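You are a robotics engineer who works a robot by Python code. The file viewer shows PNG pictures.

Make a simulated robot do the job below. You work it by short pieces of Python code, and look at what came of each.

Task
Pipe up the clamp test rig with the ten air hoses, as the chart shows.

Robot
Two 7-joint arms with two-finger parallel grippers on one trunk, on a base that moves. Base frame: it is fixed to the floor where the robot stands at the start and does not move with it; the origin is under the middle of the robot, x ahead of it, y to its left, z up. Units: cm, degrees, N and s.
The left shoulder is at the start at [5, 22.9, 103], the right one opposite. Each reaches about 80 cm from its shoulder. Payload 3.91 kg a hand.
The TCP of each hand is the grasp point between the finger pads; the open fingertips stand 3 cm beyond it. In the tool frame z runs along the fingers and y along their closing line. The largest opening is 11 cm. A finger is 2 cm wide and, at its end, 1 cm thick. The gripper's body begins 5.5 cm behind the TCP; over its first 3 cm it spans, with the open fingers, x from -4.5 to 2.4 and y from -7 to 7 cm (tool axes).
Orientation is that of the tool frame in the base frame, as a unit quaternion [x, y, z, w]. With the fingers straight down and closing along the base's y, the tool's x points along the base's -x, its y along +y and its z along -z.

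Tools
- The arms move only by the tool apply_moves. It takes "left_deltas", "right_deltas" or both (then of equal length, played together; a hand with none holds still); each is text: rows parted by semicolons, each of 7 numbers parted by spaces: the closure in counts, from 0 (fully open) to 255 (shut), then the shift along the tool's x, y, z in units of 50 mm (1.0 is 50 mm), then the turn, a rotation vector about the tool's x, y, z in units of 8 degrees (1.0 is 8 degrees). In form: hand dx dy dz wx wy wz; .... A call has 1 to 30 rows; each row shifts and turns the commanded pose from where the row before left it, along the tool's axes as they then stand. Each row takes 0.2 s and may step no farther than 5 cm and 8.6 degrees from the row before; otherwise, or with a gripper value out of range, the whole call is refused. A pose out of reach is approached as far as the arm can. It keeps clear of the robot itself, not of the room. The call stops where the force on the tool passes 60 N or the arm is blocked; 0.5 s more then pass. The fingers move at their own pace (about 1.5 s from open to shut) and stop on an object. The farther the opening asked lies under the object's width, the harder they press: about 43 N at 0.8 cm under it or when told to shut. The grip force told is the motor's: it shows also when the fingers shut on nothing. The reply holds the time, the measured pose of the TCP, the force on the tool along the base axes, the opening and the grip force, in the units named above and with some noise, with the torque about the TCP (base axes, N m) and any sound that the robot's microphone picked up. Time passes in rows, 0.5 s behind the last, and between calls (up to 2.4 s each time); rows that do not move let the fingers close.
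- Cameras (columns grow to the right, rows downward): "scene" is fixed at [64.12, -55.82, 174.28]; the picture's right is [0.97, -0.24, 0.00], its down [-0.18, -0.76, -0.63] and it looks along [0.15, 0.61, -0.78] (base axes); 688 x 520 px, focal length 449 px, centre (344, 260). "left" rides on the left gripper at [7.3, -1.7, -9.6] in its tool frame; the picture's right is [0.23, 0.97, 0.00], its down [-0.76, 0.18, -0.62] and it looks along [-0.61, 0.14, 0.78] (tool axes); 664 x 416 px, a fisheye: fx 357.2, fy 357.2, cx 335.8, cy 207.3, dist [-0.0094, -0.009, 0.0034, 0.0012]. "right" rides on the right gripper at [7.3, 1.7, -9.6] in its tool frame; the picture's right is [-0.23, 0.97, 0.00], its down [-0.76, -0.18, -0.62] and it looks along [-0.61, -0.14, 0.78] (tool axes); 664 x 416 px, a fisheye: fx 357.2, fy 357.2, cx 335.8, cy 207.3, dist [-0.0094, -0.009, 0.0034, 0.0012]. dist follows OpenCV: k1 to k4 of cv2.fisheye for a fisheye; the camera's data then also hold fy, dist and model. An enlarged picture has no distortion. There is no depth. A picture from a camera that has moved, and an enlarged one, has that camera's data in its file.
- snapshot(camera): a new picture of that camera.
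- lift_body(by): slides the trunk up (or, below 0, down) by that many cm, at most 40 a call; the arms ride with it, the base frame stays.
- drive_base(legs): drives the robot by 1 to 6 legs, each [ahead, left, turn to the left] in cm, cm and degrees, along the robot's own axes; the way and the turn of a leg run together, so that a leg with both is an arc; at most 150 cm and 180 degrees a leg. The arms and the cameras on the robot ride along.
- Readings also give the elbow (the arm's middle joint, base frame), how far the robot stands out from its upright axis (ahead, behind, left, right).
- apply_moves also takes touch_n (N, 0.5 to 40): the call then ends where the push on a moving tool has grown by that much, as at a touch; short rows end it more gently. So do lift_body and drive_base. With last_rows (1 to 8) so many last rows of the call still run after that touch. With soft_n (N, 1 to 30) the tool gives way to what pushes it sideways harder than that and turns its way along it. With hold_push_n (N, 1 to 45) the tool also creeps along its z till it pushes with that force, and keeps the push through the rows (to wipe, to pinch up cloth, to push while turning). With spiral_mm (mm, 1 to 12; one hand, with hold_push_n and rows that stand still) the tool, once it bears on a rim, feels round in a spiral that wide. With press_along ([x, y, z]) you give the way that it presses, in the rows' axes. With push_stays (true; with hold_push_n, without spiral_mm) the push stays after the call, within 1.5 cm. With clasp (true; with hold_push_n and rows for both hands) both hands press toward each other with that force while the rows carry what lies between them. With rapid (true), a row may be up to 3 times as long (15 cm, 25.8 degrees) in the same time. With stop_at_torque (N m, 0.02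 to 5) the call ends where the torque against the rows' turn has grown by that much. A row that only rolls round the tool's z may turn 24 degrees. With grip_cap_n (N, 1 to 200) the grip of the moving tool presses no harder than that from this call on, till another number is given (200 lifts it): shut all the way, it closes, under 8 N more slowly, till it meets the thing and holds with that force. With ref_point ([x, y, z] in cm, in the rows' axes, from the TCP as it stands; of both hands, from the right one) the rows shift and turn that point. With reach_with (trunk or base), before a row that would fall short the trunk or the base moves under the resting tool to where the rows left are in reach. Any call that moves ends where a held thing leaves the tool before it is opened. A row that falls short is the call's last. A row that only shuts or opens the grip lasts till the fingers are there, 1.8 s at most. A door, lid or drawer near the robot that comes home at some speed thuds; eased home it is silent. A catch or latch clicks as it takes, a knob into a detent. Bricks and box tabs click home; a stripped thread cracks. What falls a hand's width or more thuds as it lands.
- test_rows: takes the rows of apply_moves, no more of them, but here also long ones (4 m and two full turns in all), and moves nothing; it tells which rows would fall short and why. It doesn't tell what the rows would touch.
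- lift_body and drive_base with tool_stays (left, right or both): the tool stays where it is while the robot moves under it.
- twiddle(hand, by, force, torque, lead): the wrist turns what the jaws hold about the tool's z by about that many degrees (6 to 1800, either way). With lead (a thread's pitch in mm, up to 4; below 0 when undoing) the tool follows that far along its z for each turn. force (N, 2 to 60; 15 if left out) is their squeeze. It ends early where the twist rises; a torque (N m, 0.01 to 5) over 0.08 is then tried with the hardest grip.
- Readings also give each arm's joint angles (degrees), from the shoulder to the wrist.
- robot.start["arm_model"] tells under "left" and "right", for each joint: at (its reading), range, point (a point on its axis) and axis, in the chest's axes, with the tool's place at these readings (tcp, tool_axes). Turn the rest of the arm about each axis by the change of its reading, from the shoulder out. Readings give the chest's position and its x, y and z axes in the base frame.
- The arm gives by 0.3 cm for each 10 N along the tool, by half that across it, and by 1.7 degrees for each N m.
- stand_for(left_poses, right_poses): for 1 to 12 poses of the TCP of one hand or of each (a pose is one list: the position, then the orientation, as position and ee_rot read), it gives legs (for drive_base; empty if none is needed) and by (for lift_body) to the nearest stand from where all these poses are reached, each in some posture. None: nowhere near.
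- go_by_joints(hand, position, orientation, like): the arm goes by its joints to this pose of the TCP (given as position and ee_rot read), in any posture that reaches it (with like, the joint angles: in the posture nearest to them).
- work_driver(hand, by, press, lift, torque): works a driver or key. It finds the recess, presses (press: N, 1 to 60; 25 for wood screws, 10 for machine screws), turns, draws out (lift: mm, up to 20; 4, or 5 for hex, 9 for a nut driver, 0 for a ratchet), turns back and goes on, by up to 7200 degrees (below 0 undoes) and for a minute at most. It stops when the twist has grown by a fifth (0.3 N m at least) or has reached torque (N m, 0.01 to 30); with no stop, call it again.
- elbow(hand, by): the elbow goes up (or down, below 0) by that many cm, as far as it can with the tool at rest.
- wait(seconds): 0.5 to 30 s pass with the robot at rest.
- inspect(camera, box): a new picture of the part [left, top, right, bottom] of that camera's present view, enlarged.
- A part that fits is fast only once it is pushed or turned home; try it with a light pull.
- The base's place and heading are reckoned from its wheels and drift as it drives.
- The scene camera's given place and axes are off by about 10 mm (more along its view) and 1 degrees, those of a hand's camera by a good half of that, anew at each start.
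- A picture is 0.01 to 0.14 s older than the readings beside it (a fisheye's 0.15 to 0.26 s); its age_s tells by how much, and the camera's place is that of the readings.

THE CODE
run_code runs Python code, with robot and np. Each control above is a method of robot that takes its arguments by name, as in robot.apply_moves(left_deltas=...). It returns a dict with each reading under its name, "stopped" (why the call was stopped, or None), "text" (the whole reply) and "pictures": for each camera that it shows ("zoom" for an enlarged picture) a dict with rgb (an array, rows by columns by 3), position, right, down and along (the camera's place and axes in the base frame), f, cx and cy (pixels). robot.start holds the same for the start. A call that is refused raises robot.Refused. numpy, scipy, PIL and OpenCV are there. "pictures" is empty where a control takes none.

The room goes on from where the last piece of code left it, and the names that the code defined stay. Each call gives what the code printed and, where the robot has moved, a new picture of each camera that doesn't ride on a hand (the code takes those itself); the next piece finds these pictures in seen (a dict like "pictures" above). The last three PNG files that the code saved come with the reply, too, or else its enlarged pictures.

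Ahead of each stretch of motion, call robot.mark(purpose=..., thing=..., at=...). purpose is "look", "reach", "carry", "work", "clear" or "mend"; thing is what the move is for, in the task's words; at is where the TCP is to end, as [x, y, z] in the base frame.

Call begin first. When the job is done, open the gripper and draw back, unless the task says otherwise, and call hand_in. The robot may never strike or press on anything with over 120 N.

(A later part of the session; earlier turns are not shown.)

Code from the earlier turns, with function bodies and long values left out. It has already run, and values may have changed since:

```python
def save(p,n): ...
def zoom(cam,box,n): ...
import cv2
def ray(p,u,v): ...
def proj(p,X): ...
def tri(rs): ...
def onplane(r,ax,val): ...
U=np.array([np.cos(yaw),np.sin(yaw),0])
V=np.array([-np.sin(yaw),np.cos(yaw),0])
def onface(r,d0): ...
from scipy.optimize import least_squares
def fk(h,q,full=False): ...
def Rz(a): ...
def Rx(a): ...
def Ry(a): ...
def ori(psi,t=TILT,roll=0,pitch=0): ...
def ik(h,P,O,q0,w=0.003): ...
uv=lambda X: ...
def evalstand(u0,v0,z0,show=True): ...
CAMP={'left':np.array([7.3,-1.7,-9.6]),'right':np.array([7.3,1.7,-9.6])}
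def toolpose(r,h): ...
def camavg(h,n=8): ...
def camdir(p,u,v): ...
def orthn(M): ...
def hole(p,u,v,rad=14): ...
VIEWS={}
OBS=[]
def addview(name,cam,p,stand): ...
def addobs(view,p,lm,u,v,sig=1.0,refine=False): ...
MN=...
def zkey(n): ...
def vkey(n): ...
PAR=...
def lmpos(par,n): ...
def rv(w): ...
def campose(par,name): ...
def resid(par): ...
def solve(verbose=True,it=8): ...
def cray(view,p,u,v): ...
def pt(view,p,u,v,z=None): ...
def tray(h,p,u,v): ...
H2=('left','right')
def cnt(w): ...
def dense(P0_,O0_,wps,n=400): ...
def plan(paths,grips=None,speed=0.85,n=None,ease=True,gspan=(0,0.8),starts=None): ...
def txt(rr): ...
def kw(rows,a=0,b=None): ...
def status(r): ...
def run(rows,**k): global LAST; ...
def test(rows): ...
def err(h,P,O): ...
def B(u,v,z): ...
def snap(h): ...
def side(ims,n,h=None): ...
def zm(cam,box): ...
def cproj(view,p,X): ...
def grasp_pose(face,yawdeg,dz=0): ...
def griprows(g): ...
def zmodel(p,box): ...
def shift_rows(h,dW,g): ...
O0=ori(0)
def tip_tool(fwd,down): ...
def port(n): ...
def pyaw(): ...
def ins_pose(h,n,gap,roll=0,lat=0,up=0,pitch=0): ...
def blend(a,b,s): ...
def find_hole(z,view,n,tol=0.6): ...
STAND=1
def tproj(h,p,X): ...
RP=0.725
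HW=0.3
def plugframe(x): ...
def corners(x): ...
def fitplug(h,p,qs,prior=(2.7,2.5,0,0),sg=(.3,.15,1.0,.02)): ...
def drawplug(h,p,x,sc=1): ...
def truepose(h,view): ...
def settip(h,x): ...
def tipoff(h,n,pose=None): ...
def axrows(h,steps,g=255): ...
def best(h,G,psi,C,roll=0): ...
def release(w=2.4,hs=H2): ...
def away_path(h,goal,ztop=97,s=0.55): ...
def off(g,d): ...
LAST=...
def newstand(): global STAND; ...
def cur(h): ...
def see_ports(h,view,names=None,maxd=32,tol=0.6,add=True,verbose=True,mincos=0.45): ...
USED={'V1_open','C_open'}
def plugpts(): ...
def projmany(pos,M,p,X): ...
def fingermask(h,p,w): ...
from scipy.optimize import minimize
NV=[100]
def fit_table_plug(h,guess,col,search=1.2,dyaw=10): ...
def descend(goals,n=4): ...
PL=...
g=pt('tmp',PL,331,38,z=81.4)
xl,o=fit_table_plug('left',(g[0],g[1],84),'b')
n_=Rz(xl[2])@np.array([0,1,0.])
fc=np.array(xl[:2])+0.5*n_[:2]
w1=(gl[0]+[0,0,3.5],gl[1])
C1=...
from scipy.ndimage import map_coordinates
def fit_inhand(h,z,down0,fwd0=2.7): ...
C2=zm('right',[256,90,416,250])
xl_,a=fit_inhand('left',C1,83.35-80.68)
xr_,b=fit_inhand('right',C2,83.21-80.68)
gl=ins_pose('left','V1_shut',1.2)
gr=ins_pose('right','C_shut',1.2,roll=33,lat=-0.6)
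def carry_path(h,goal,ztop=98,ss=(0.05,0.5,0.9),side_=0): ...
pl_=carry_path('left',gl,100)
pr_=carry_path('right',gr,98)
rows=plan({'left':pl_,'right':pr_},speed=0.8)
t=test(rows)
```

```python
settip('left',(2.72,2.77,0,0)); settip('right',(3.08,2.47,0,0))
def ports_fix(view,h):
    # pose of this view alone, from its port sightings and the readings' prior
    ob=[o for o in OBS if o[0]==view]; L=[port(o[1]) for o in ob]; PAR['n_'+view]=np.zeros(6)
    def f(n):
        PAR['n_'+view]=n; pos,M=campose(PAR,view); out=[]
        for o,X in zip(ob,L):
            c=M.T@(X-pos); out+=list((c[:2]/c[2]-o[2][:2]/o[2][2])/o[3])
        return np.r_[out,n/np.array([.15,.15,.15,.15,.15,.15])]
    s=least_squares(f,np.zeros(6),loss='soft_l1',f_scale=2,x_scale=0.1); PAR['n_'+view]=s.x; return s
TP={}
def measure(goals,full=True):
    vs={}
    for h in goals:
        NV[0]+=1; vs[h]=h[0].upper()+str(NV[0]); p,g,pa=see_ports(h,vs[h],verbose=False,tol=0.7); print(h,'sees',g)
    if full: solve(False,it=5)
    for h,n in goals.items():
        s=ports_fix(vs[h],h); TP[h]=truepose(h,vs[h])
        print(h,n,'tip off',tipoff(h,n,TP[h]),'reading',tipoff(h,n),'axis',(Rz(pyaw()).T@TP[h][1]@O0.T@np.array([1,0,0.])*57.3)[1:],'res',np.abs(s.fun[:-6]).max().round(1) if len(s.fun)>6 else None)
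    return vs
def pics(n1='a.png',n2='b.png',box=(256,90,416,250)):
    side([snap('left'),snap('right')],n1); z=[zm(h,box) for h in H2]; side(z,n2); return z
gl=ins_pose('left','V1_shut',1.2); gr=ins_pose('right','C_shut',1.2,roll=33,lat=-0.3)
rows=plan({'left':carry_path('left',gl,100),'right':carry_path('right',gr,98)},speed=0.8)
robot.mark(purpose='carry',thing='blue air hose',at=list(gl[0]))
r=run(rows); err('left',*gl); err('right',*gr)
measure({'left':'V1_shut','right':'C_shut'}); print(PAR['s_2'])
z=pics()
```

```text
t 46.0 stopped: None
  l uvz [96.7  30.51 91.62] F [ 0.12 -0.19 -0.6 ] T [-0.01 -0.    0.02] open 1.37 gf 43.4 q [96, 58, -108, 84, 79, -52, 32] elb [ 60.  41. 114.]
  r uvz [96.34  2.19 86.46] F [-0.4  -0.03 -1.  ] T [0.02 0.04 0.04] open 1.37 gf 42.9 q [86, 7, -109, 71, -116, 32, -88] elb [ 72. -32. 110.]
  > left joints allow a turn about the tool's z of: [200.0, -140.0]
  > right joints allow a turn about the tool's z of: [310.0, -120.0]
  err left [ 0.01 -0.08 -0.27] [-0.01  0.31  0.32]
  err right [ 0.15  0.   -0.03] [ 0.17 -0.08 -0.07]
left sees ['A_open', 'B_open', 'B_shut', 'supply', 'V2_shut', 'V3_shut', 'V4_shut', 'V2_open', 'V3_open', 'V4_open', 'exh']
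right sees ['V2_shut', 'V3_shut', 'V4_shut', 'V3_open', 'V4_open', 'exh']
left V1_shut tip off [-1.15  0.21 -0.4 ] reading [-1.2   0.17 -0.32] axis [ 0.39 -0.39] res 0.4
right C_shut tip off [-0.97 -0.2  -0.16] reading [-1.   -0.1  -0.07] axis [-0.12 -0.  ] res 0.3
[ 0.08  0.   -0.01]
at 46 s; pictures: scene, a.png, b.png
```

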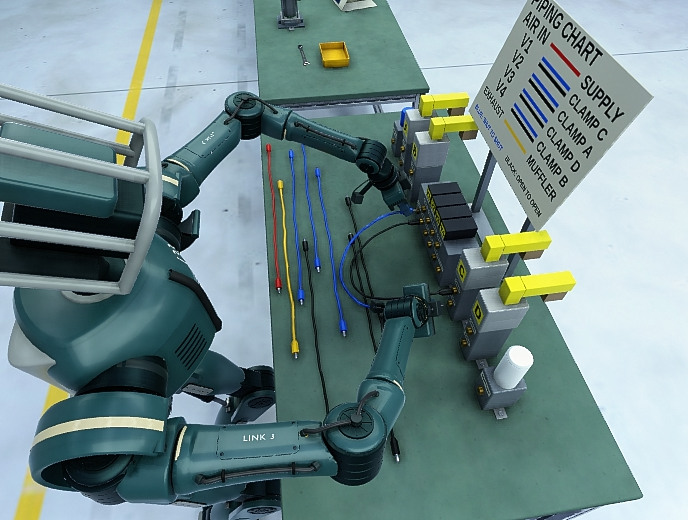

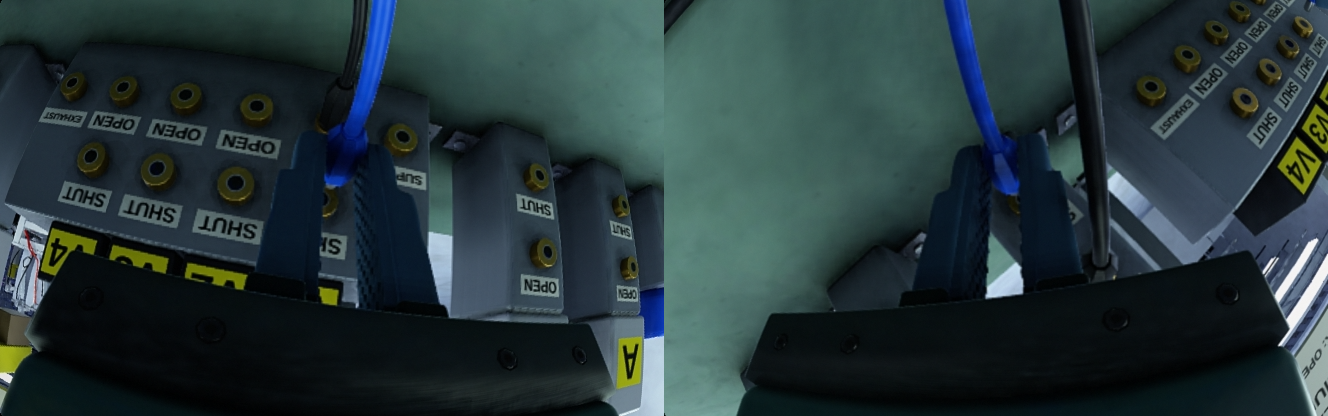

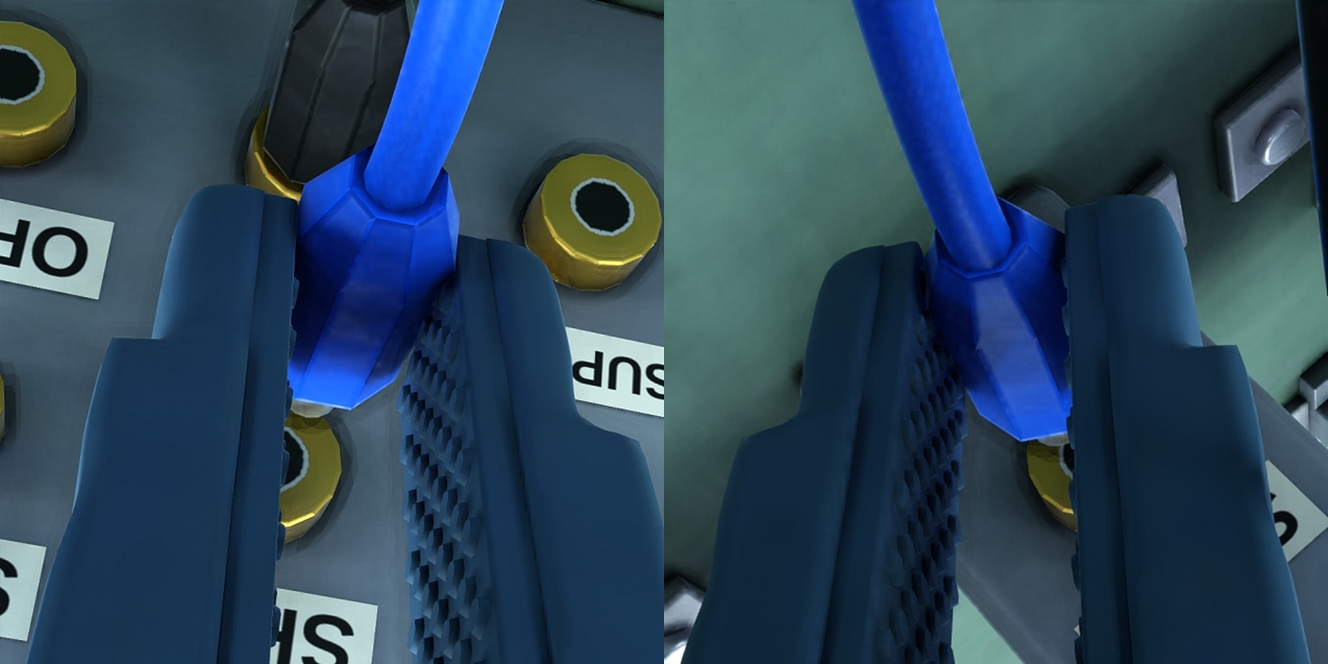

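```python
def pushrows(h,n,depth=2.5):
    t=tipoff(h,n,TP[h]); a=max(-t[0]-0.45,0.05)
    st=[(a*0.55,-t[1]*0.6,-t[2]*0.6),(a*0.45,-t[1]*0.4,-t[2]*0.4)]; rest=depth-(t[0]+a)
    st+=[(rest*w,0,0) for w in (0.12,0.17,0.17,0.17,0.15,0.12,0.10)]
    return axrows(h,st)
def push(goals,thing,depth=2.5,touch=30):
    h0=list(goals)[0]
    robot.mark(purpose='work',thing=thing,at=list(cur(h0)[0]+U*2.5))
    r=run({h:pushrows(h,n,depth) for h,n in goals.items()},touch_n=touch)
    for h,n in goals.items(): print(h,'tip',tipoff(h,n))
    return r
def pull(goals,target=8):
    rows={}
    for h in goals:
        F=np.array(LAST[h+'_wrist_force'])@U; d=(target-F)*0.043
        rows[h]=axrows(h,[(-d*0.35,0,0),(-d*0.4,0,0),(-d*0.25,0,0)])
    r=run(rows)
    for h,n in goals.items(): print(h,'tip',tipoff(h,n))
    return r
G={'left':'V1_shut','right':'C_shut'}
r=push(G,'blue air hose into V1 SHUT and clamp C SHUT')
z=pics(box=(286,130,386,230))
```

```text
t 48.1 stopped: None
  l uvz [99.32 30.36 91.99] F [-19.55  -1.38   0.1 ] T [-0.05  0.38 -0.03] open 1.37 gf 43.1 q [95, 52, -107, 74, 84, -52, 27] elb [ 62.  39. 115.]
  r uvz [98.8   2.24 86.69] F [-17.29  -4.39  -1.2 ] T [-0.08  0.3   0.1 ] open 1.37 gf 42.8 q [84, 3, -107, 60, -103, 32, -102] elb [ 73. -29. 110.]
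  > left joints allow a turn about the tool's z of: [190.0, -140.0]
  > right joints allow a turn about the tool's z of: [310.0, -70.0]
  > heard: snap, snap
left tip [ 1.37  0.05 -0.04]
right tip [ 1.42 -0.01  0.09]
at 48 s; pictures: scene, a.png, b.png
```

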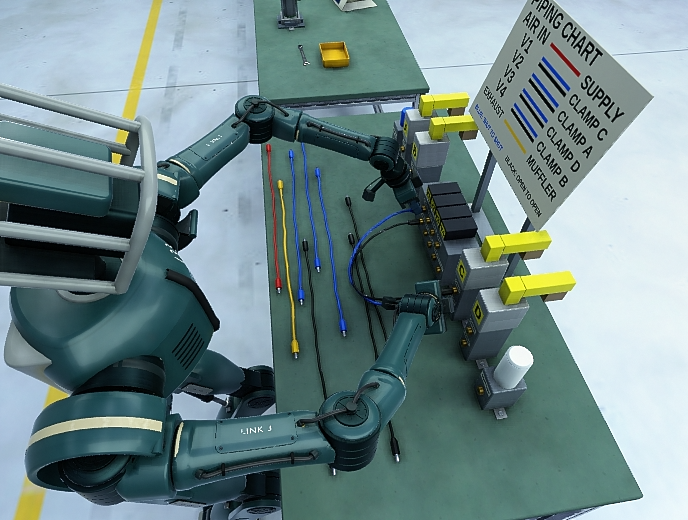

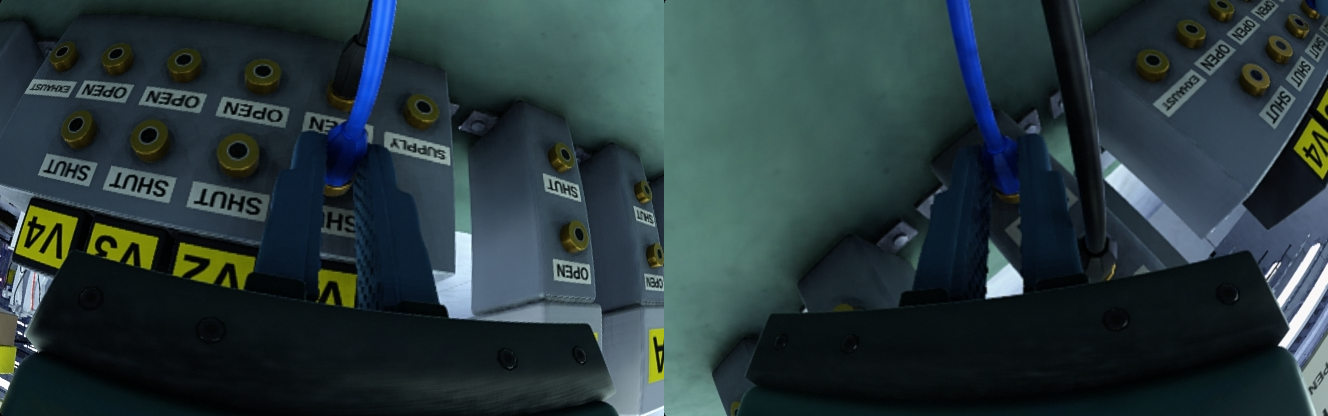

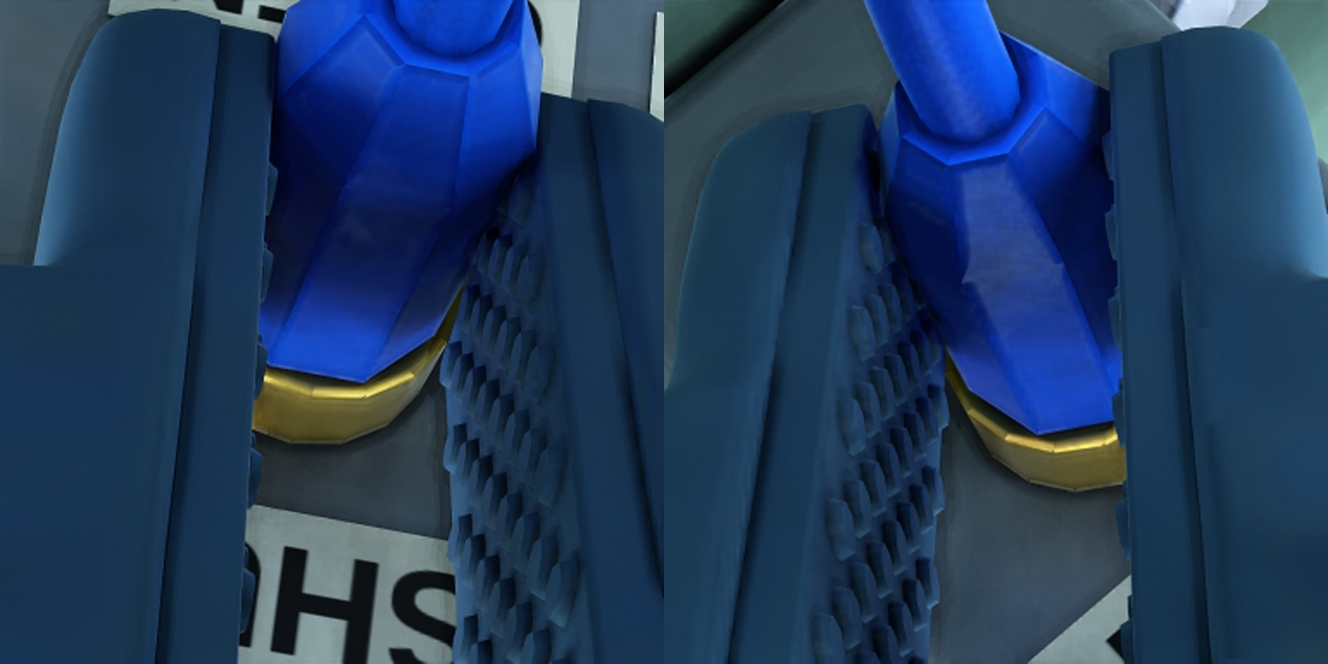

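```python
def pull(goals,target=8):
    rows={}
    for h in goals:
        F=np.array(LAST[h+'_wrist_force'])@U; d=(target-F)*(0.043 if len(goals)==1 else 0.056)
        rows[h]=axrows(h,[(-d*0.35,0,0),(-d*0.4,0,0),(-d*0.25,0,0)])
    r=run(rows); ok=True
    for h,n in goals.items():
        t=tipoff(h,n); F=np.array(r[h+'_wrist_force'])@U; print(h,'tip',t,'pull',round(F,1)); ok&=bool(t[0]>1.0 and F>3.5)
    if ok: USED.update(goals.values())
    return ok
def goto_pre(gs,ws,thing,prev,ztop=(98,98),w=2.2):
    mk=lambda:plan({h:away_path(h,gs[h],z) for h,z in zip(H2,ztop)},{h:cnt(x) for h,x in zip(H2,ws)},gspan=(0.25,0.8))
    t=test(mk())
    if 'every row' not in t['text']: return False
    robot.mark(purpose='clear',thing=prev,at=list(cur('left')[0])); release(w)
    robot.mark(purpose='reach',thing=thing,at=list(gs['left'][0]))
    r=run(mk())
    for h in H2: err(h,*gs[h])
    return not r['stopped']
ok=pull(G)
if ok:
    gs={'left':grasp_pose((84.83,46.1),91,4),'right':grasp_pose((86.45,-11.85),-88,4)}
    if goto_pre(gs,(2.6,2.5),'black air hose','blue air hose'):
        xl,a=fit_table_plug('left',(84.83,46.1,91),'k'); xr,b=fit_table_plug('right',(86.45,-11.85,-88),'k')
        side([snap('left'),snap('right')],'a.png'); side([a,b],'b.png')
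```

```text
t 49.0 stopped: None
  l uvz [99.22 30.4  91.87] F [ 9.11  1.48 -2.4 ] T [ 0.03 -0.16  0.04] open 1.37 gf 42.8 q [95, 54, -107, 78, 81, -51, 30] elb [ 62.  40. 115.]
  r uvz [98.74  2.35 86.54] F [ 5.07  2.94 -1.6 ] T [ 0.02 -0.03  0.04] open 1.37 gf 43.4 q [85, 4, -108, 63, -108, 31, -96] elb [ 73. -30. 110.]
  > left joints allow a turn about the tool's z of: [200.0, -140.0]
  > right joints allow a turn about the tool's z of: [310.0, -80.0]
left tip [ 1.35  0.1  -0.04] pull 9.1
right tip [1.4  0.07 0.01] pull 5.1
22 rows: every row is in reach
t 50.5 stopped: None
  l uvz [99.25 30.36 91.9 ] F [-0.33  0.37  0.1 ] T [0.01 0.   0.04] open 2.26 gf 0.0 q [95, 53, -107, 77, 81, -51, 29] elb [ 62.  40. 114.]
  r uvz [98.76  2.3  86.5 ] F [-0.9  -2.39 -2.  ] T [ 0.02 -0.05  0.01] open 2.13 gf 0.1 q [85, 4, -108, 62, -108, 31, -97] elb [ 72. -30. 110.]
  > left joints allow a turn about the tool's z of: [200.0, -140.0]
  > right joints allow a turn about the tool's z of: [310.0, -80.0]
t 55.3 stopped: None
  l uvz [84.36 43.56 87.45] F [ 0.01  1.1  -0.5 ] T [0.01 0.03 0.  ] open 2.55 gf 0.0 q [93, 63, -112, 86, 65, -85, 119] elb [ 57.  43. 114.]
  r uvz [85.94 -9.18 87.3 ] F [0.26 1.63 0.3 ] T [-0.03 -0.    0.  ] open 2.45 gf 0.1 q [91, -6, -113, 63, -91, 98, -24] elb [ 73. -25. 113.]
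  > left joints allow a turn about the tool's z of: [290.0, -50.0]
  > right joints allow a turn about the tool's z of: [190.0, -140.0]
  err left [-0.43  0.16  0.26] [-0.02  0.42 -0.19]
  err right [-0.34 -0.03  0.11] [-0.    0.07  0.02]
left plug [84.72 46.08 91.43] fill 0.54
right plug [ 86.5  -11.83 -88.24] fill 0.82
at 55 s; pictures: scene, a.png, b.png
```

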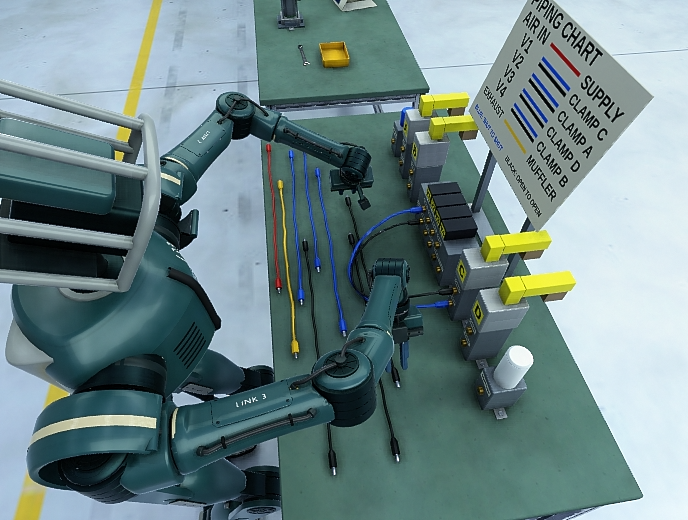

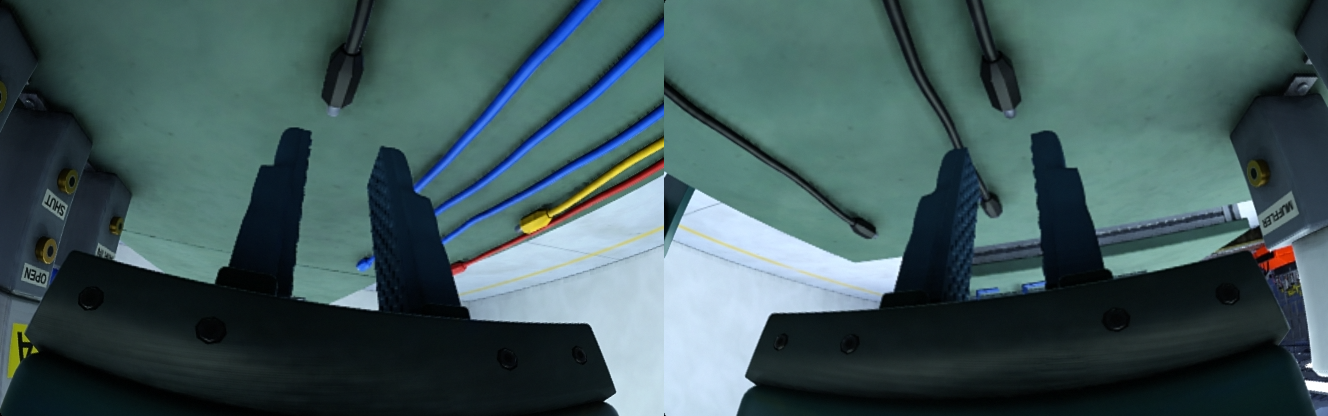

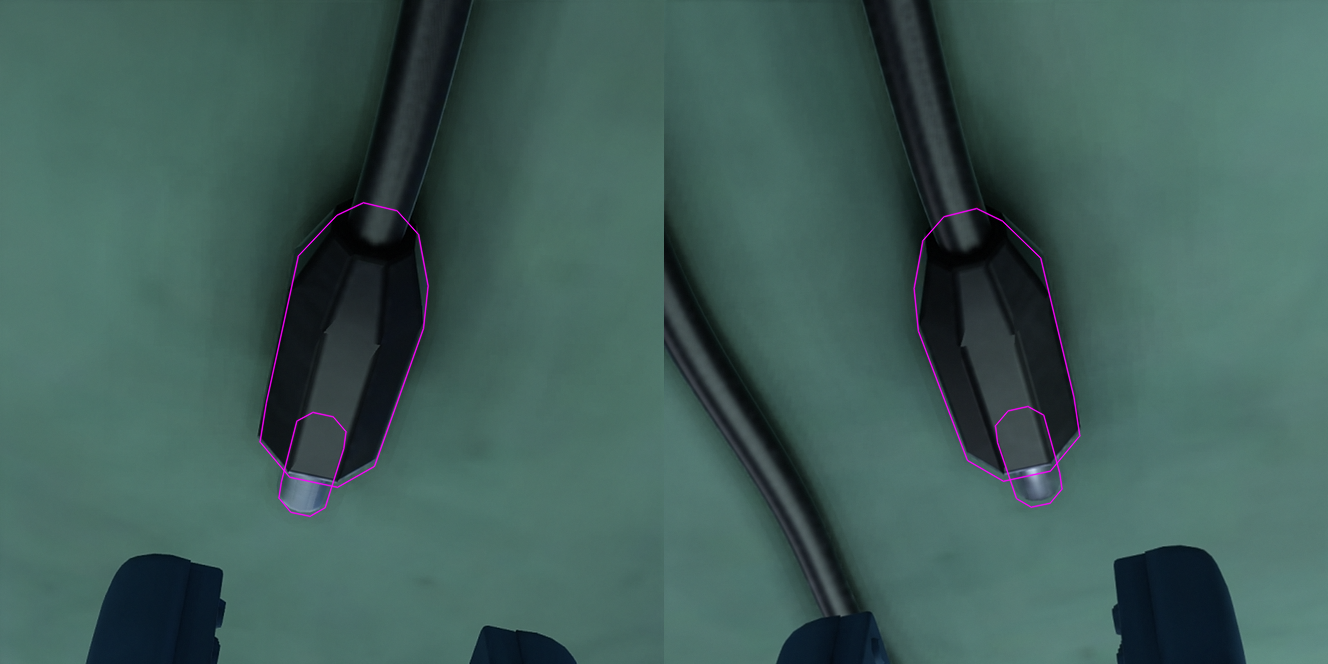

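```python
def grab(xl,xr,thing,bias=0.0):
    gs={'left':grasp_pose(xl[:2],xl[2]),'right':grasp_pose(xr[:2],xr[2])}
    robot.mark(purpose='reach',thing=thing,at=list(gs['left'][0]))
    r=descend(gs)
    if r['stopped']: pics(); return False
    z0={h:cur(h)[0][2] for h in H2}
    r=run(griprows({'left':255,'right':255}))
    ims=[]
    for h in H2:
        z=zm(h,[256,90,416,250]); x,a=fit_inhand(h,z,(z0[h]+cur(h)[0][2]+gs[h][0][2])/3-PAR['zp'][0]); ims.append(cv2.resize(a,None,fx=2,fy=2)); XH[h]=x
    side(ims,'b.png'); return True
XH={}
xl=xl+[0,-0.1,-0.7]; xr=xr+[0,0.1,0.7]
ok=grab(xl,xr,'black air hose')
def slide_path(h,goal,du,ztop=99,inw=0.25):
    a=cur(h); sg=-1 if h=='left' else 1
    w1=(a[0]+B(-0.15*du,sg*0.1,3.3),a[1]); w2=(a[0]+B(-du,sg*inw,6.5),a[1])
    P,O=blend(w2,goal,0.42); P=P.copy(); P[2]=ztop; P=P-U*2.5
    P2,O2=blend(w2,goal,0.9); P2=P2.copy(); P2[2]=goal[0][2]+min(5,0.6*(ztop-goal[0][2]))
    return [w1,w2,(P,O),(P2,O2),goal]
G={'left':'V3_open','right':'D_open'}
gl=ins_pose('left',G['left'],1.2); gr=ins_pose('right',G['right'],1.2)
pl_=slide_path('left',gl,11,99); pr_=slide_path('right',gr,12,100)
for a,b in zip(pl_,pr_): print(uv(a[0]),uv(b[0]))
rows=plan({'left':pl_,'right':pr_},speed=0.8); t=test(rows)
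```

```text
t 57.4 stopped: None
  l uvz [84.61 43.32 83.1 ] F [-0.28  0.88  0.1 ] T [ 0.02  0.01 -0.02] open 2.55 gf 0.0 q [87, 60, -112, 83, 64, -80, 121] elb [ 58.  42. 112.]
  r uvz [86.41 -9.1  83.25] F [0.8  0.07 0.  ] T [ 0.01 -0.02 -0.01] open 2.45 gf 0.0 q [87, -8, -115, 58, -93, 94, -26] elb [ 72. -24. 110.]
  > left joints allow a turn about the tool's z of: [290.0, -50.0]
  > right joints allow a turn about the tool's z of: [200.0, -140.0]
  err left [-0.06  0.03 -0.09] [-0.14 -0.03 -0.13]
  err right [ 0.11 -0.07  0.06] [-0.25 -0.08  0.01]
t 58.0 stopped: None
  l uvz [84.61 43.31 83.11] F [-0.07  0.8   0.7 ] T [ 0.01 -0.01 -0.01] open 1.33 gf 42.7 q [87, 60, -112, 83, 64, -80, 121] elb [ 59.  42. 112.]
  r uvz [86.4  -9.1  83.24] F [ 0.87 -0.73 -0.1 ] T [-0.    0.04  0.02] open 1.35 gf 42.8 q [87, -8, -115, 58, -93, 94, -26] elb [ 72. -24. 110.]
  > left joints allow a turn about the tool's z of: [290.0, -50.0]
  > right joints allow a turn about the tool's z of: [200.0, -140.0]
left in hand [2.9  2.44 0.   0.  ] prior down 2.41
right in hand [2.78 2.57 0.   0.  ] prior down 2.5
[83.05 43.21 86.41] [84.68 -9.   86.54]
[73.7  43.06 89.61] [74.48 -8.85 89.74]
[80.79 34.21 99.  ] [ 81.22  -8.01 100.  ]
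[94.24 24.09 91.9 ] [94.27 -7.05 96.93]
[96.52 21.99 86.9 ] [96.47 -6.85 92.33]
26 rows: every row is in reach
at 58 s; pictures: scene, b.png
```

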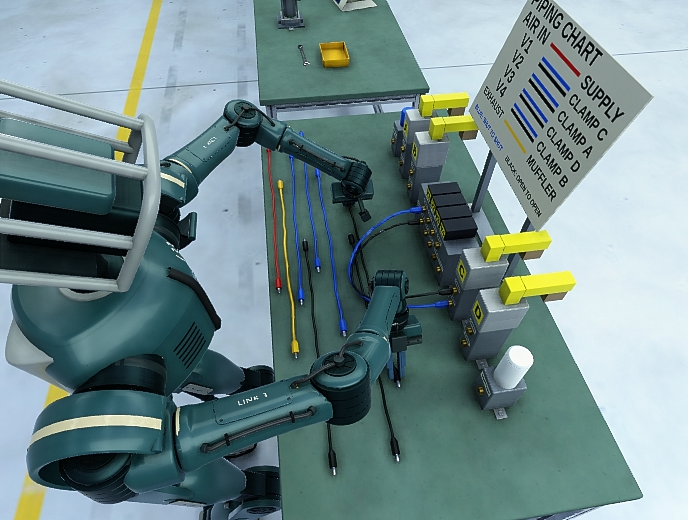

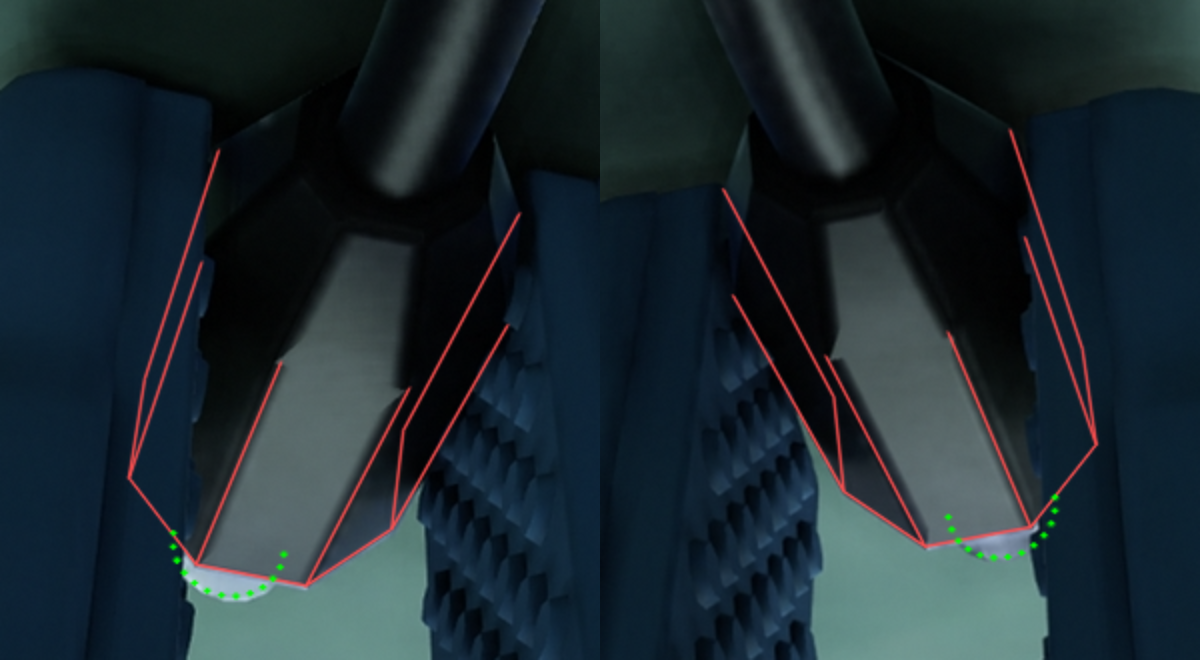

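```python
robot.mark(purpose='carry',thing='black air hose',at=list(gl[0]))
rows=plan({'left':pl_[:3],'right':pr_[:3]},speed=0.8)
r=run(rows)
side([zm('scene',[280,170,480,370])],'a.png')
```

```text
t 61.8 stopped: None
  l uvz [80.9  34.18 98.95] F [ 1.41 -0.08  0.7 ] T [0.03 0.01 0.01] open 1.33 gf 42.8 q [109, 74, -107, 118, 66, -92, 95] elb [ 52.  45. 116.]
  r uvz [ 81.05  -7.88 100.13] F [ 0.91 -0.12 -0.2 ] T [-0.02 -0.01 -0.03] open 1.35 gf 43.2 q [110, 3, -105, 94, -90, 98, -42] elb [ 71. -30. 124.]
  > left joints allow a turn about the tool's z of: [270.0, -80.0]
  > right joints allow a turn about the tool's z of: [210.0, -130.0]
at 62 s; pictures: scene, a.png
```

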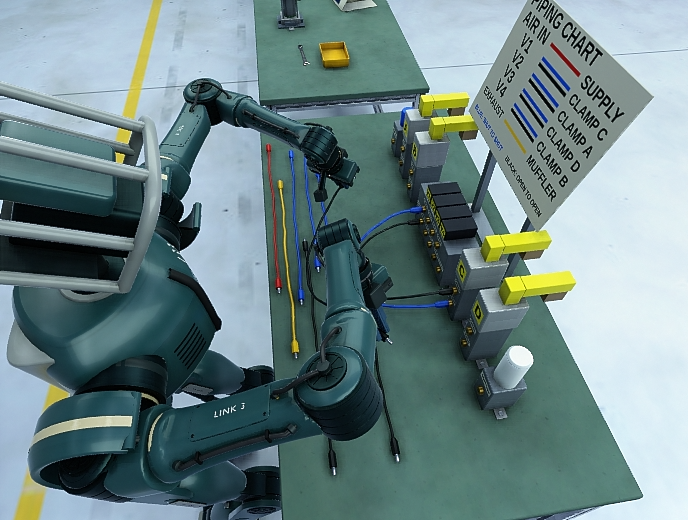

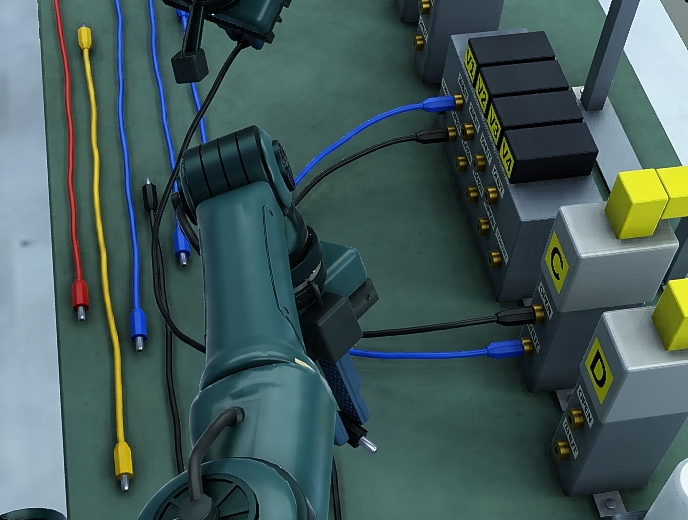

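```python
rows=plan({'left':pl_[3:],'right':pr_[3:]},speed=0.8)
r=run(rows); err('left',*gl); err('right',*gr)
measure(G)
z=pics()
```

```text
t 64.7 stopped: None
  l uvz [96.33 21.93 86.97] F [-0.46 -0.54  0.3 ] T [ 0.02 -0.04  0.01] open 1.33 gf 42.8 q [90, 50, -108, 89, 65, -50, 52] elb [ 63.  38. 113.]
  r uvz [96.4  -6.91 92.31] F [-0.14  0.49 -0.4 ] T [ 0.01 -0.01 -0.01] open 1.35 gf 43.1 q [97, 8, -110, 75, -108, 63, -105] elb [ 73. -32. 117.]
  > left joints allow a turn about the tool's z of: [230.0, -130.0]
  > right joints allow a turn about the tool's z of: [300.0, -70.0]
  err left [-0.11 -0.06  0.07] [ 0.19 -0.65  0.19]
  err right [ 0.01 -0.07 -0.02] [0.27 0.32 0.23]
left sees ['B_shut', 'supply', 'V4_shut', 'V4_open', 'exh']
right sees ['exh', 'D_shut', 'muf']
left V3_open tip off [-1.11  0.08  0.15] reading [-1.31 -0.03  0.12] axis [0.16 0.7 ] res 0.3
right D_open tip off [-1.15 -0.12 -0.11] reading [-1.26 -0.04 -0.04] axis [ 0.17 -0.24] res 0.1
at 65 s; pictures: scene, a.png, b.png
```

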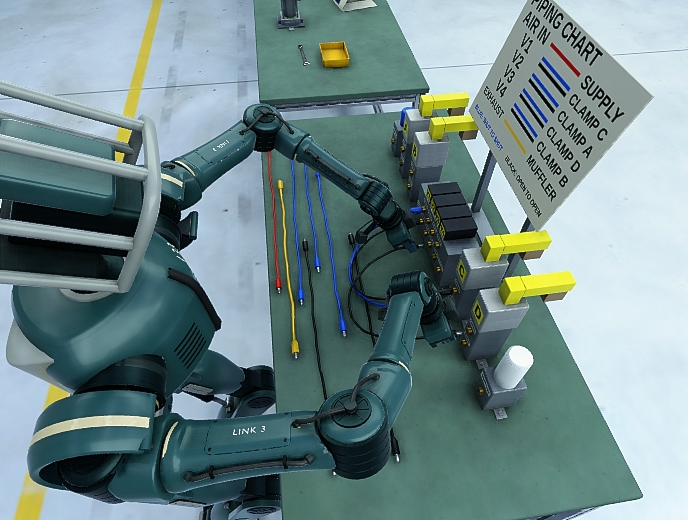

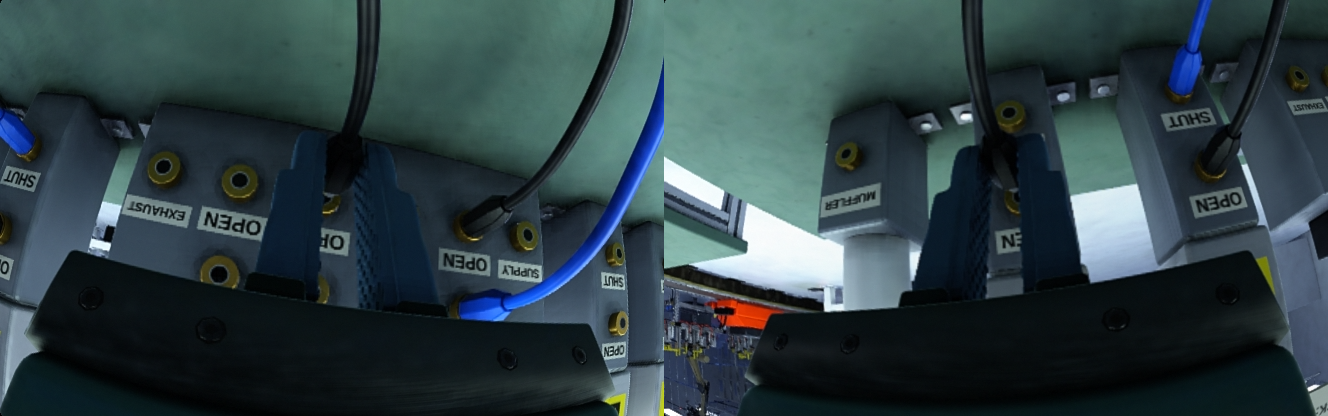

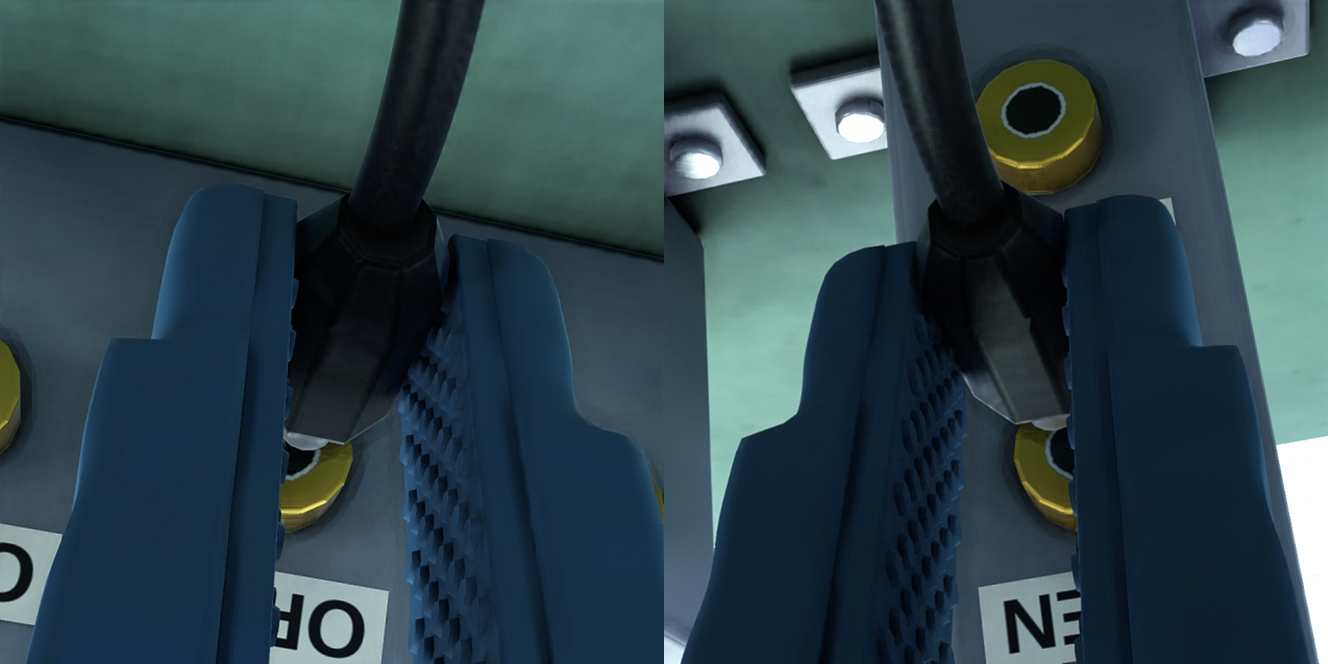

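```python
r=push(G,'black air hose into V3 OPEN and clamp D OPEN',depth=2.65)
ok=False
if r['text'].count('snap')==2: ok=pull(G,9)
side([zm(h,(286,130,386,230)) for h in H2],'b.png')
Z=zm('scene',[300,200,420,320]); save(Z,'a.png'); print(ok)
```

```text
t 66.8 stopped: None
  l uvz [99.06 22.11 86.98] F [-22.02   1.63   3.1 ] T [0.13 0.41 0.  ] open 1.33 gf 43.0 q [89, 44, -107, 79, 71, -50, 45] elb [ 66.  37. 112.]
  r uvz [98.92 -6.77 92.43] F [-24.03  -6.58  -0.1 ] T [-0.16  0.47 -0.09] open 1.35 gf 42.8 q [95, 4, -109, 64, -104, 63, -113] elb [ 73. -30. 116.]
  > left joints allow a turn about the tool's z of: [220.0, -130.0]
  > right joints allow a turn about the tool's z of: [310.0, -60.0]
  > heard: snap, snap
left tip [1.37 0.19 0.04]
right tip [1.21 0.07 0.02]
t 67.7 stopped: None
  l uvz [98.86 21.99 86.84] F [6.47 2.96 2.  ] T [ 0.08 -0.17  0.06] open 1.33 gf 42.7 q [91, 46, -109, 83, 68, -48, 49] elb [ 65.  37. 112.]
  r uvz [98.98 -6.75 92.28] F [ 9.62  2.53 -1.6 ] T [ 0.03 -0.25  0.09] open 1.35 gf 42.6 q [96, 6, -109, 69, -107, 62, -109] elb [ 73. -31. 116.]
  > left joints allow a turn about the tool's z of: [220.0, -130.0]
  > right joints allow a turn about the tool's z of: [310.0, -60.0]
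left tip [1.25 0.07 0.03] pull 6.5
right tip [ 1.36  0.13 -0.  ] pull 9.6
True
at 68 s; pictures: scene, b.png, a.png
```

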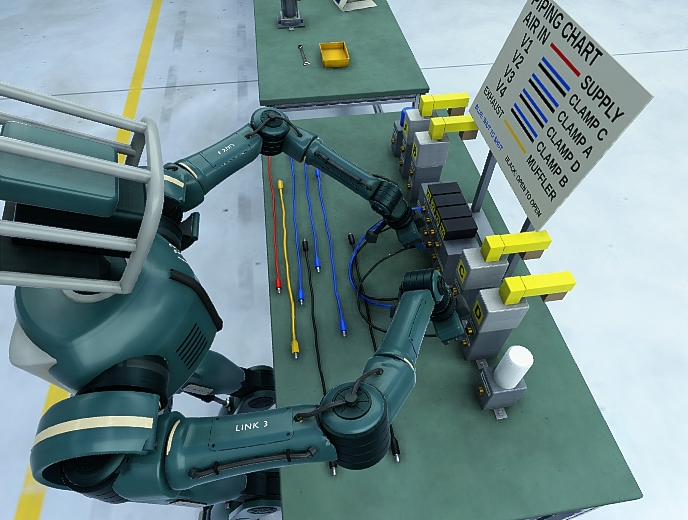

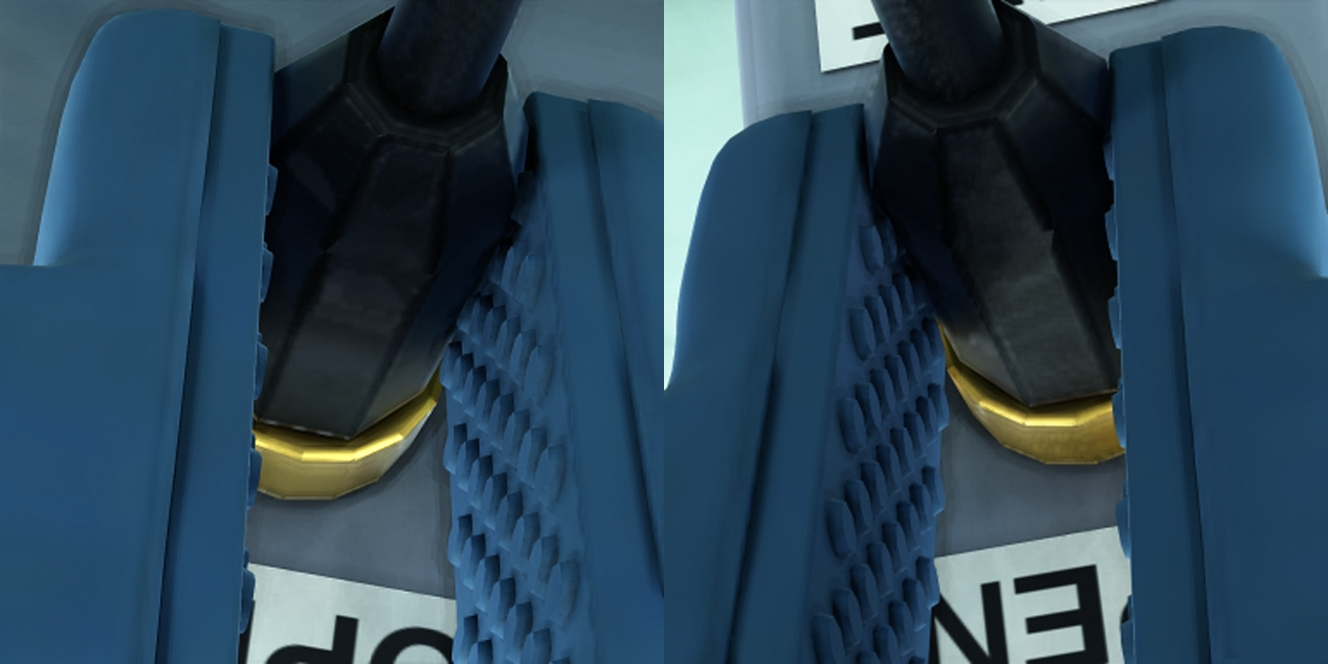

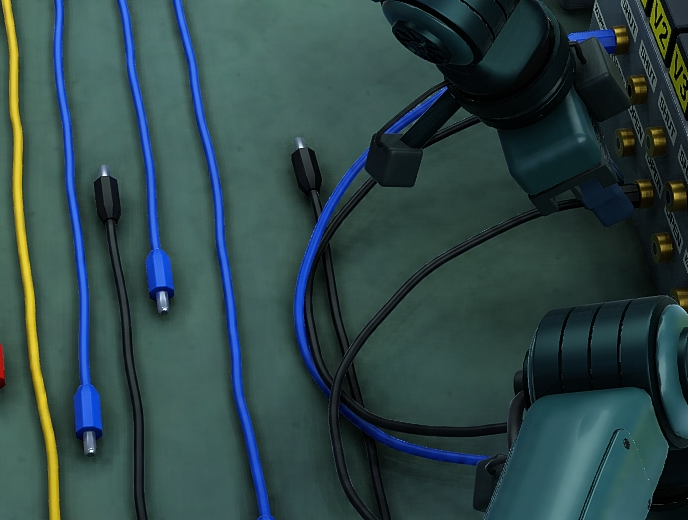

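```python
for q in [(445,90),(400,125),(360,160),(335,200),(312,250),(299,300)]: print('blue',[pt('S',Z,*q,z=z)[:2].round(1) for z in (81,83,85,87)])
print('k2L',pt('S',Z,301,151,z=81.2),pt('S',Z,314,192))
def chk(C,items):
    print('stand',C)
    for h,Gp,psi,roll in items:
        q,e,m=best(h,Gp,psi,C,roll); print('  ',h[0],Gp,q.round(0),round(e,2),round(m))
for C in [(38,10,113),(37,8,113),(35,5,113)]:
    chk(C,[('right',(100.3,18.4,84.4),0,0),('right',(100.3,18.4,89.1),0,0),('left',(100.3,45.1,84.4),0,-33),('left',(70.6,29.3,80.7),90,0),('right',(70.4,-25.8,80.7),-90,0),('right',(76.9,3.4,80.7),-90,0)])
for C in [(40,24,113),(38,25,113)]:
    chk(C,[('right',(100.3,35,84.4),0,0),('left',(100.3,14.3,84.4),0,0),('right',(73,23,80.7),-90,0),('right',(62.7,18,80.7),-90,0),('left',(62.8,73.3,80.7),90,0),('left',(65.5,54.8,80.7),90,0),('right',(65.3,-.5,80.7),-90,0),('left',(70,68.9,80.7),90,0),('right',(100.3,-6.3,84.4),0,33)])
```

```text
blue [array([93.2, 35.3]), array([92.7, 33.4]), array([92.1, 31.6]), array([91.6, 29.7])]
blue [array([89.7, 32.7]), array([89.2, 30.9]), array([88.8, 29.1]), array([88.3, 27.3])]
blue [array([86.6, 30.1]), array([86.2, 28.4]), array([85.8, 26.6]), array([85.4, 24.9])]
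blue [array([84.5, 27.1]), array([84.1, 25.4]), array([83.8, 23.7]), array([83.4, 22. ])]
blue [array([82.4, 23.3]), array([82.1, 21.7]), array([81.8, 20.1]), array([81.5, 18.5])]
blue [array([81. , 19.7]), array([80.7, 18.1]), array([80.5, 16.6]), array([80.2, 15.1])]
k2L [83.02 31.23 81.2 ] [83.34 28.09 80.77]
stand (38, 10, 113)
   r (100.3, 18.4, 84.4) [  83.   -9. -100.   50. -118.   66. -111.] 0.0 14
   r (100.3, 18.4, 89.1) [  88.   -8.  -99.   53. -114.   69. -112.] 0.0 15
   l (100.3, 45.1, 84.4) [ 46.  49. -38.  67.  89. -61.   6.] 0.0 54
   l (70.6, 29.3, 80.7) [  65.   35.  -91.  120.   63. -115.  172.] 1.45 0
   r (70.4, -25.8, 80.7) [  84.   64. -114.  127. -121.   97.  -21.] 0.0 17
   r (76.9, 3.4, 80.7) [  92.    2. -118.   91.  -89.   92.   -2.] 0.0 23
stand (37, 8, 113)
   r (100.3, 18.4, 84.4) [  81.  -16.  -98.   39. -118.   64. -116.] 0.01 7
   r (100.3, 18.4, 89.1) [  87.  -14.  -97.   43. -114.   68. -116.] 0.01 9
   l (100.3, 45.1, 84.4) [ 49.  47. -37.  60.  90. -63.   0.] 0.0 52
   l (70.6, 29.3, 80.7) [  66.   38.  -91.  120.   62. -115.  172.] 0.39 0
   r (70.4, -25.8, 80.7) [  87.   59. -116.  126. -118.   97.  -18.] 0.0 18
   r (76.9, 3.4, 80.7) [  91.   -1. -117.   86.  -89.   93.   -4.] 0.0 22
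stand (35, 5, 113)
   r (100.3, 18.4, 84.4) [  78.  -23.  -90.   25. -123.   61. -124.] 1.4 0
   r (100.3, 18.4, 89.1) [  84.  -23.  -90.   26. -119.   65. -125.] 1.0 0
   l (100.3, 45.1, 84.4) [ 56.  43. -36.  44.  90. -67.  -9.] 0.0 42
   l (70.6, 29.3, 80.7) [  82.   40. -109.  118.   69. -102.  172.] 0.01 0
   r (70.4, -25.8, 80.7) [  90.   50. -118.  121. -114.   95.  -15.] 0.0 20
   r (76.9, 3.4, 80.7) [  89.   -6. -115.   75.  -89.   96.   -8.] 0.0 17
stand (40, 24, 113)
   r (100.3, 35, 84.4) [  82.  -12. -100.   51. -120.   68. -108.] 0.01 11
   l (100.3, 14.3, 84.4) [ 77.  -9. -89.  55.  49. -73.  69.] 0.0 14
   r (73, 23, 80.7) [  90.   -7. -115.   92.  -86.   94.    9.] 0.0 16
   r (62.7, 18, 80.7) [  91.   -4. -118.  116.  -87.   91.   30.] 0.0 19
   l (62.8, 73.3, 80.7) [ 44. 100. -82. 134.  45. -80. 140.] 0.01 10
   l (65.5, 54.8, 80.7) [  63.   61.  -97.  140.   54. -111.  172.] 0.02 0
   r (65.3, -0.5, 80.7) [  91.   37. -126.  137. -109.   95.   14.] 0.01 7
   l (70, 68.9, 80.7) [ 51.  83. -79. 127.  49. -94. 140.] 0.0 17
   r (100.3, -6.3, 84.4) [  50.   55.  -52.   79.  -89.   51. -163.] 0.01 9
stand (38, 25, 113)
   r (100.3, 35, 84.4) [  82.  -13.  -99.   45. -118.   66. -113.] 0.01 10
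   l (100.3, 14.3, 84.4) [ 77. -14. -88.  43.  51. -69.  64.] 0.01 9
   r (73, 23, 80.7) [  91.   -5. -116.   91.  -87.   94.    5.] 0.0 18
   r (62.7, 18, 80.7) [  92.   -1. -119.  116.  -87.   90.   26.] 0.0 22
   l (62.8, 73.3, 80.7) [ 38.  96. -74. 133.  46. -83. 140.] 0.01 11
   l (65.5, 54.8, 80.7) [  67.   57.  -99.  136.   57. -110.  172.] 0.02 0
   r (65.3, -0.5, 80.7) [  91.   40. -124.  134. -110.   96.    8.] 0.01 10
   l (70, 68.9, 80.7) [ 60.  79. -86. 125.  51. -95. 140.] 0.0 19
   r (100.3, -6.3, 84.4) [  51.   51.  -50.   72.  -88.   54. -167.] 0.01 5
at 68 s; pictures: none, as the robot has not moved
```

```python
gs={'left':grasp_pose((83.15,31.3),92,4.5),'right':grasp_pose((82.95,-26.55),-90,4)}
if goto_pre(gs,(2.4,2.8),'black air hose','black air hose',ztop=(98,99)):
    xl,a=fit_table_plug('left',(83.15,31.3,92),'k'); xr,b=fit_table_plug('right',(82.95,-26.55,-90),'k')
    side([snap('left'),snap('right')],'a.png'); side([a,b],'b.png')
```

```text
22 rows: every row is in reach
t 69.2 stopped: None
  l uvz [99.06 22.05 86.92] F [ 0.28  0.22 -0.5 ] T [-0.03 -0.01 -0.02] open 2.23 gf 0.2 q [91, 46, -109, 82, 69, -48, 48] elb [ 65.  37. 113.]
  r uvz [98.96 -6.73 92.3 ] F [-0.1  -0.01 -0.2 ] T [-0.01 -0.01  0.01] open 2.15 gf 0.1 q [96, 6, -109, 68, -106, 62, -109] elb [ 72. -31. 116.]
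  > left joints allow a turn about the tool's z of: [220.0, -130.0]
  > right joints allow a turn about the tool's z of: [310.0, -60.0]
t 73.9 stopped: None
  l uvz [82.58 28.58 87.73] F [-0.13  0.29  0.4 ] T [-0.01  0.02 -0.03] open 2.34 gf 0.1 q [92, 51, -110, 100, 70, -96, 142] elb [ 63.  39. 114.]
  r uvz [ 82.15 -23.93  87.55] F [0.88 0.28 0.3 ] T [ 0.03  0.01 -0.03] open 2.75 gf 0.0 q [97, 22, -116, 95, -94, 95, -18] elb [ 71. -40. 116.]
  > left joints allow a turn about the tool's z of: [310.0, -30.0]
  > right joints allow a turn about the tool's z of: [190.0, -150.0]
  err left [-0.61  0.    0.04] [ 0.13  0.83 -0.23]
  err right [-0.81 -0.05  0.36] [-0.31  0.88 -0.28]
left plug [83.38 31.35 93.08] fill 0.52
right plug [ 82.72 -26.55 -91.1 ] fill 0.81
at 74 s; pictures: scene, a.png, b.png
```

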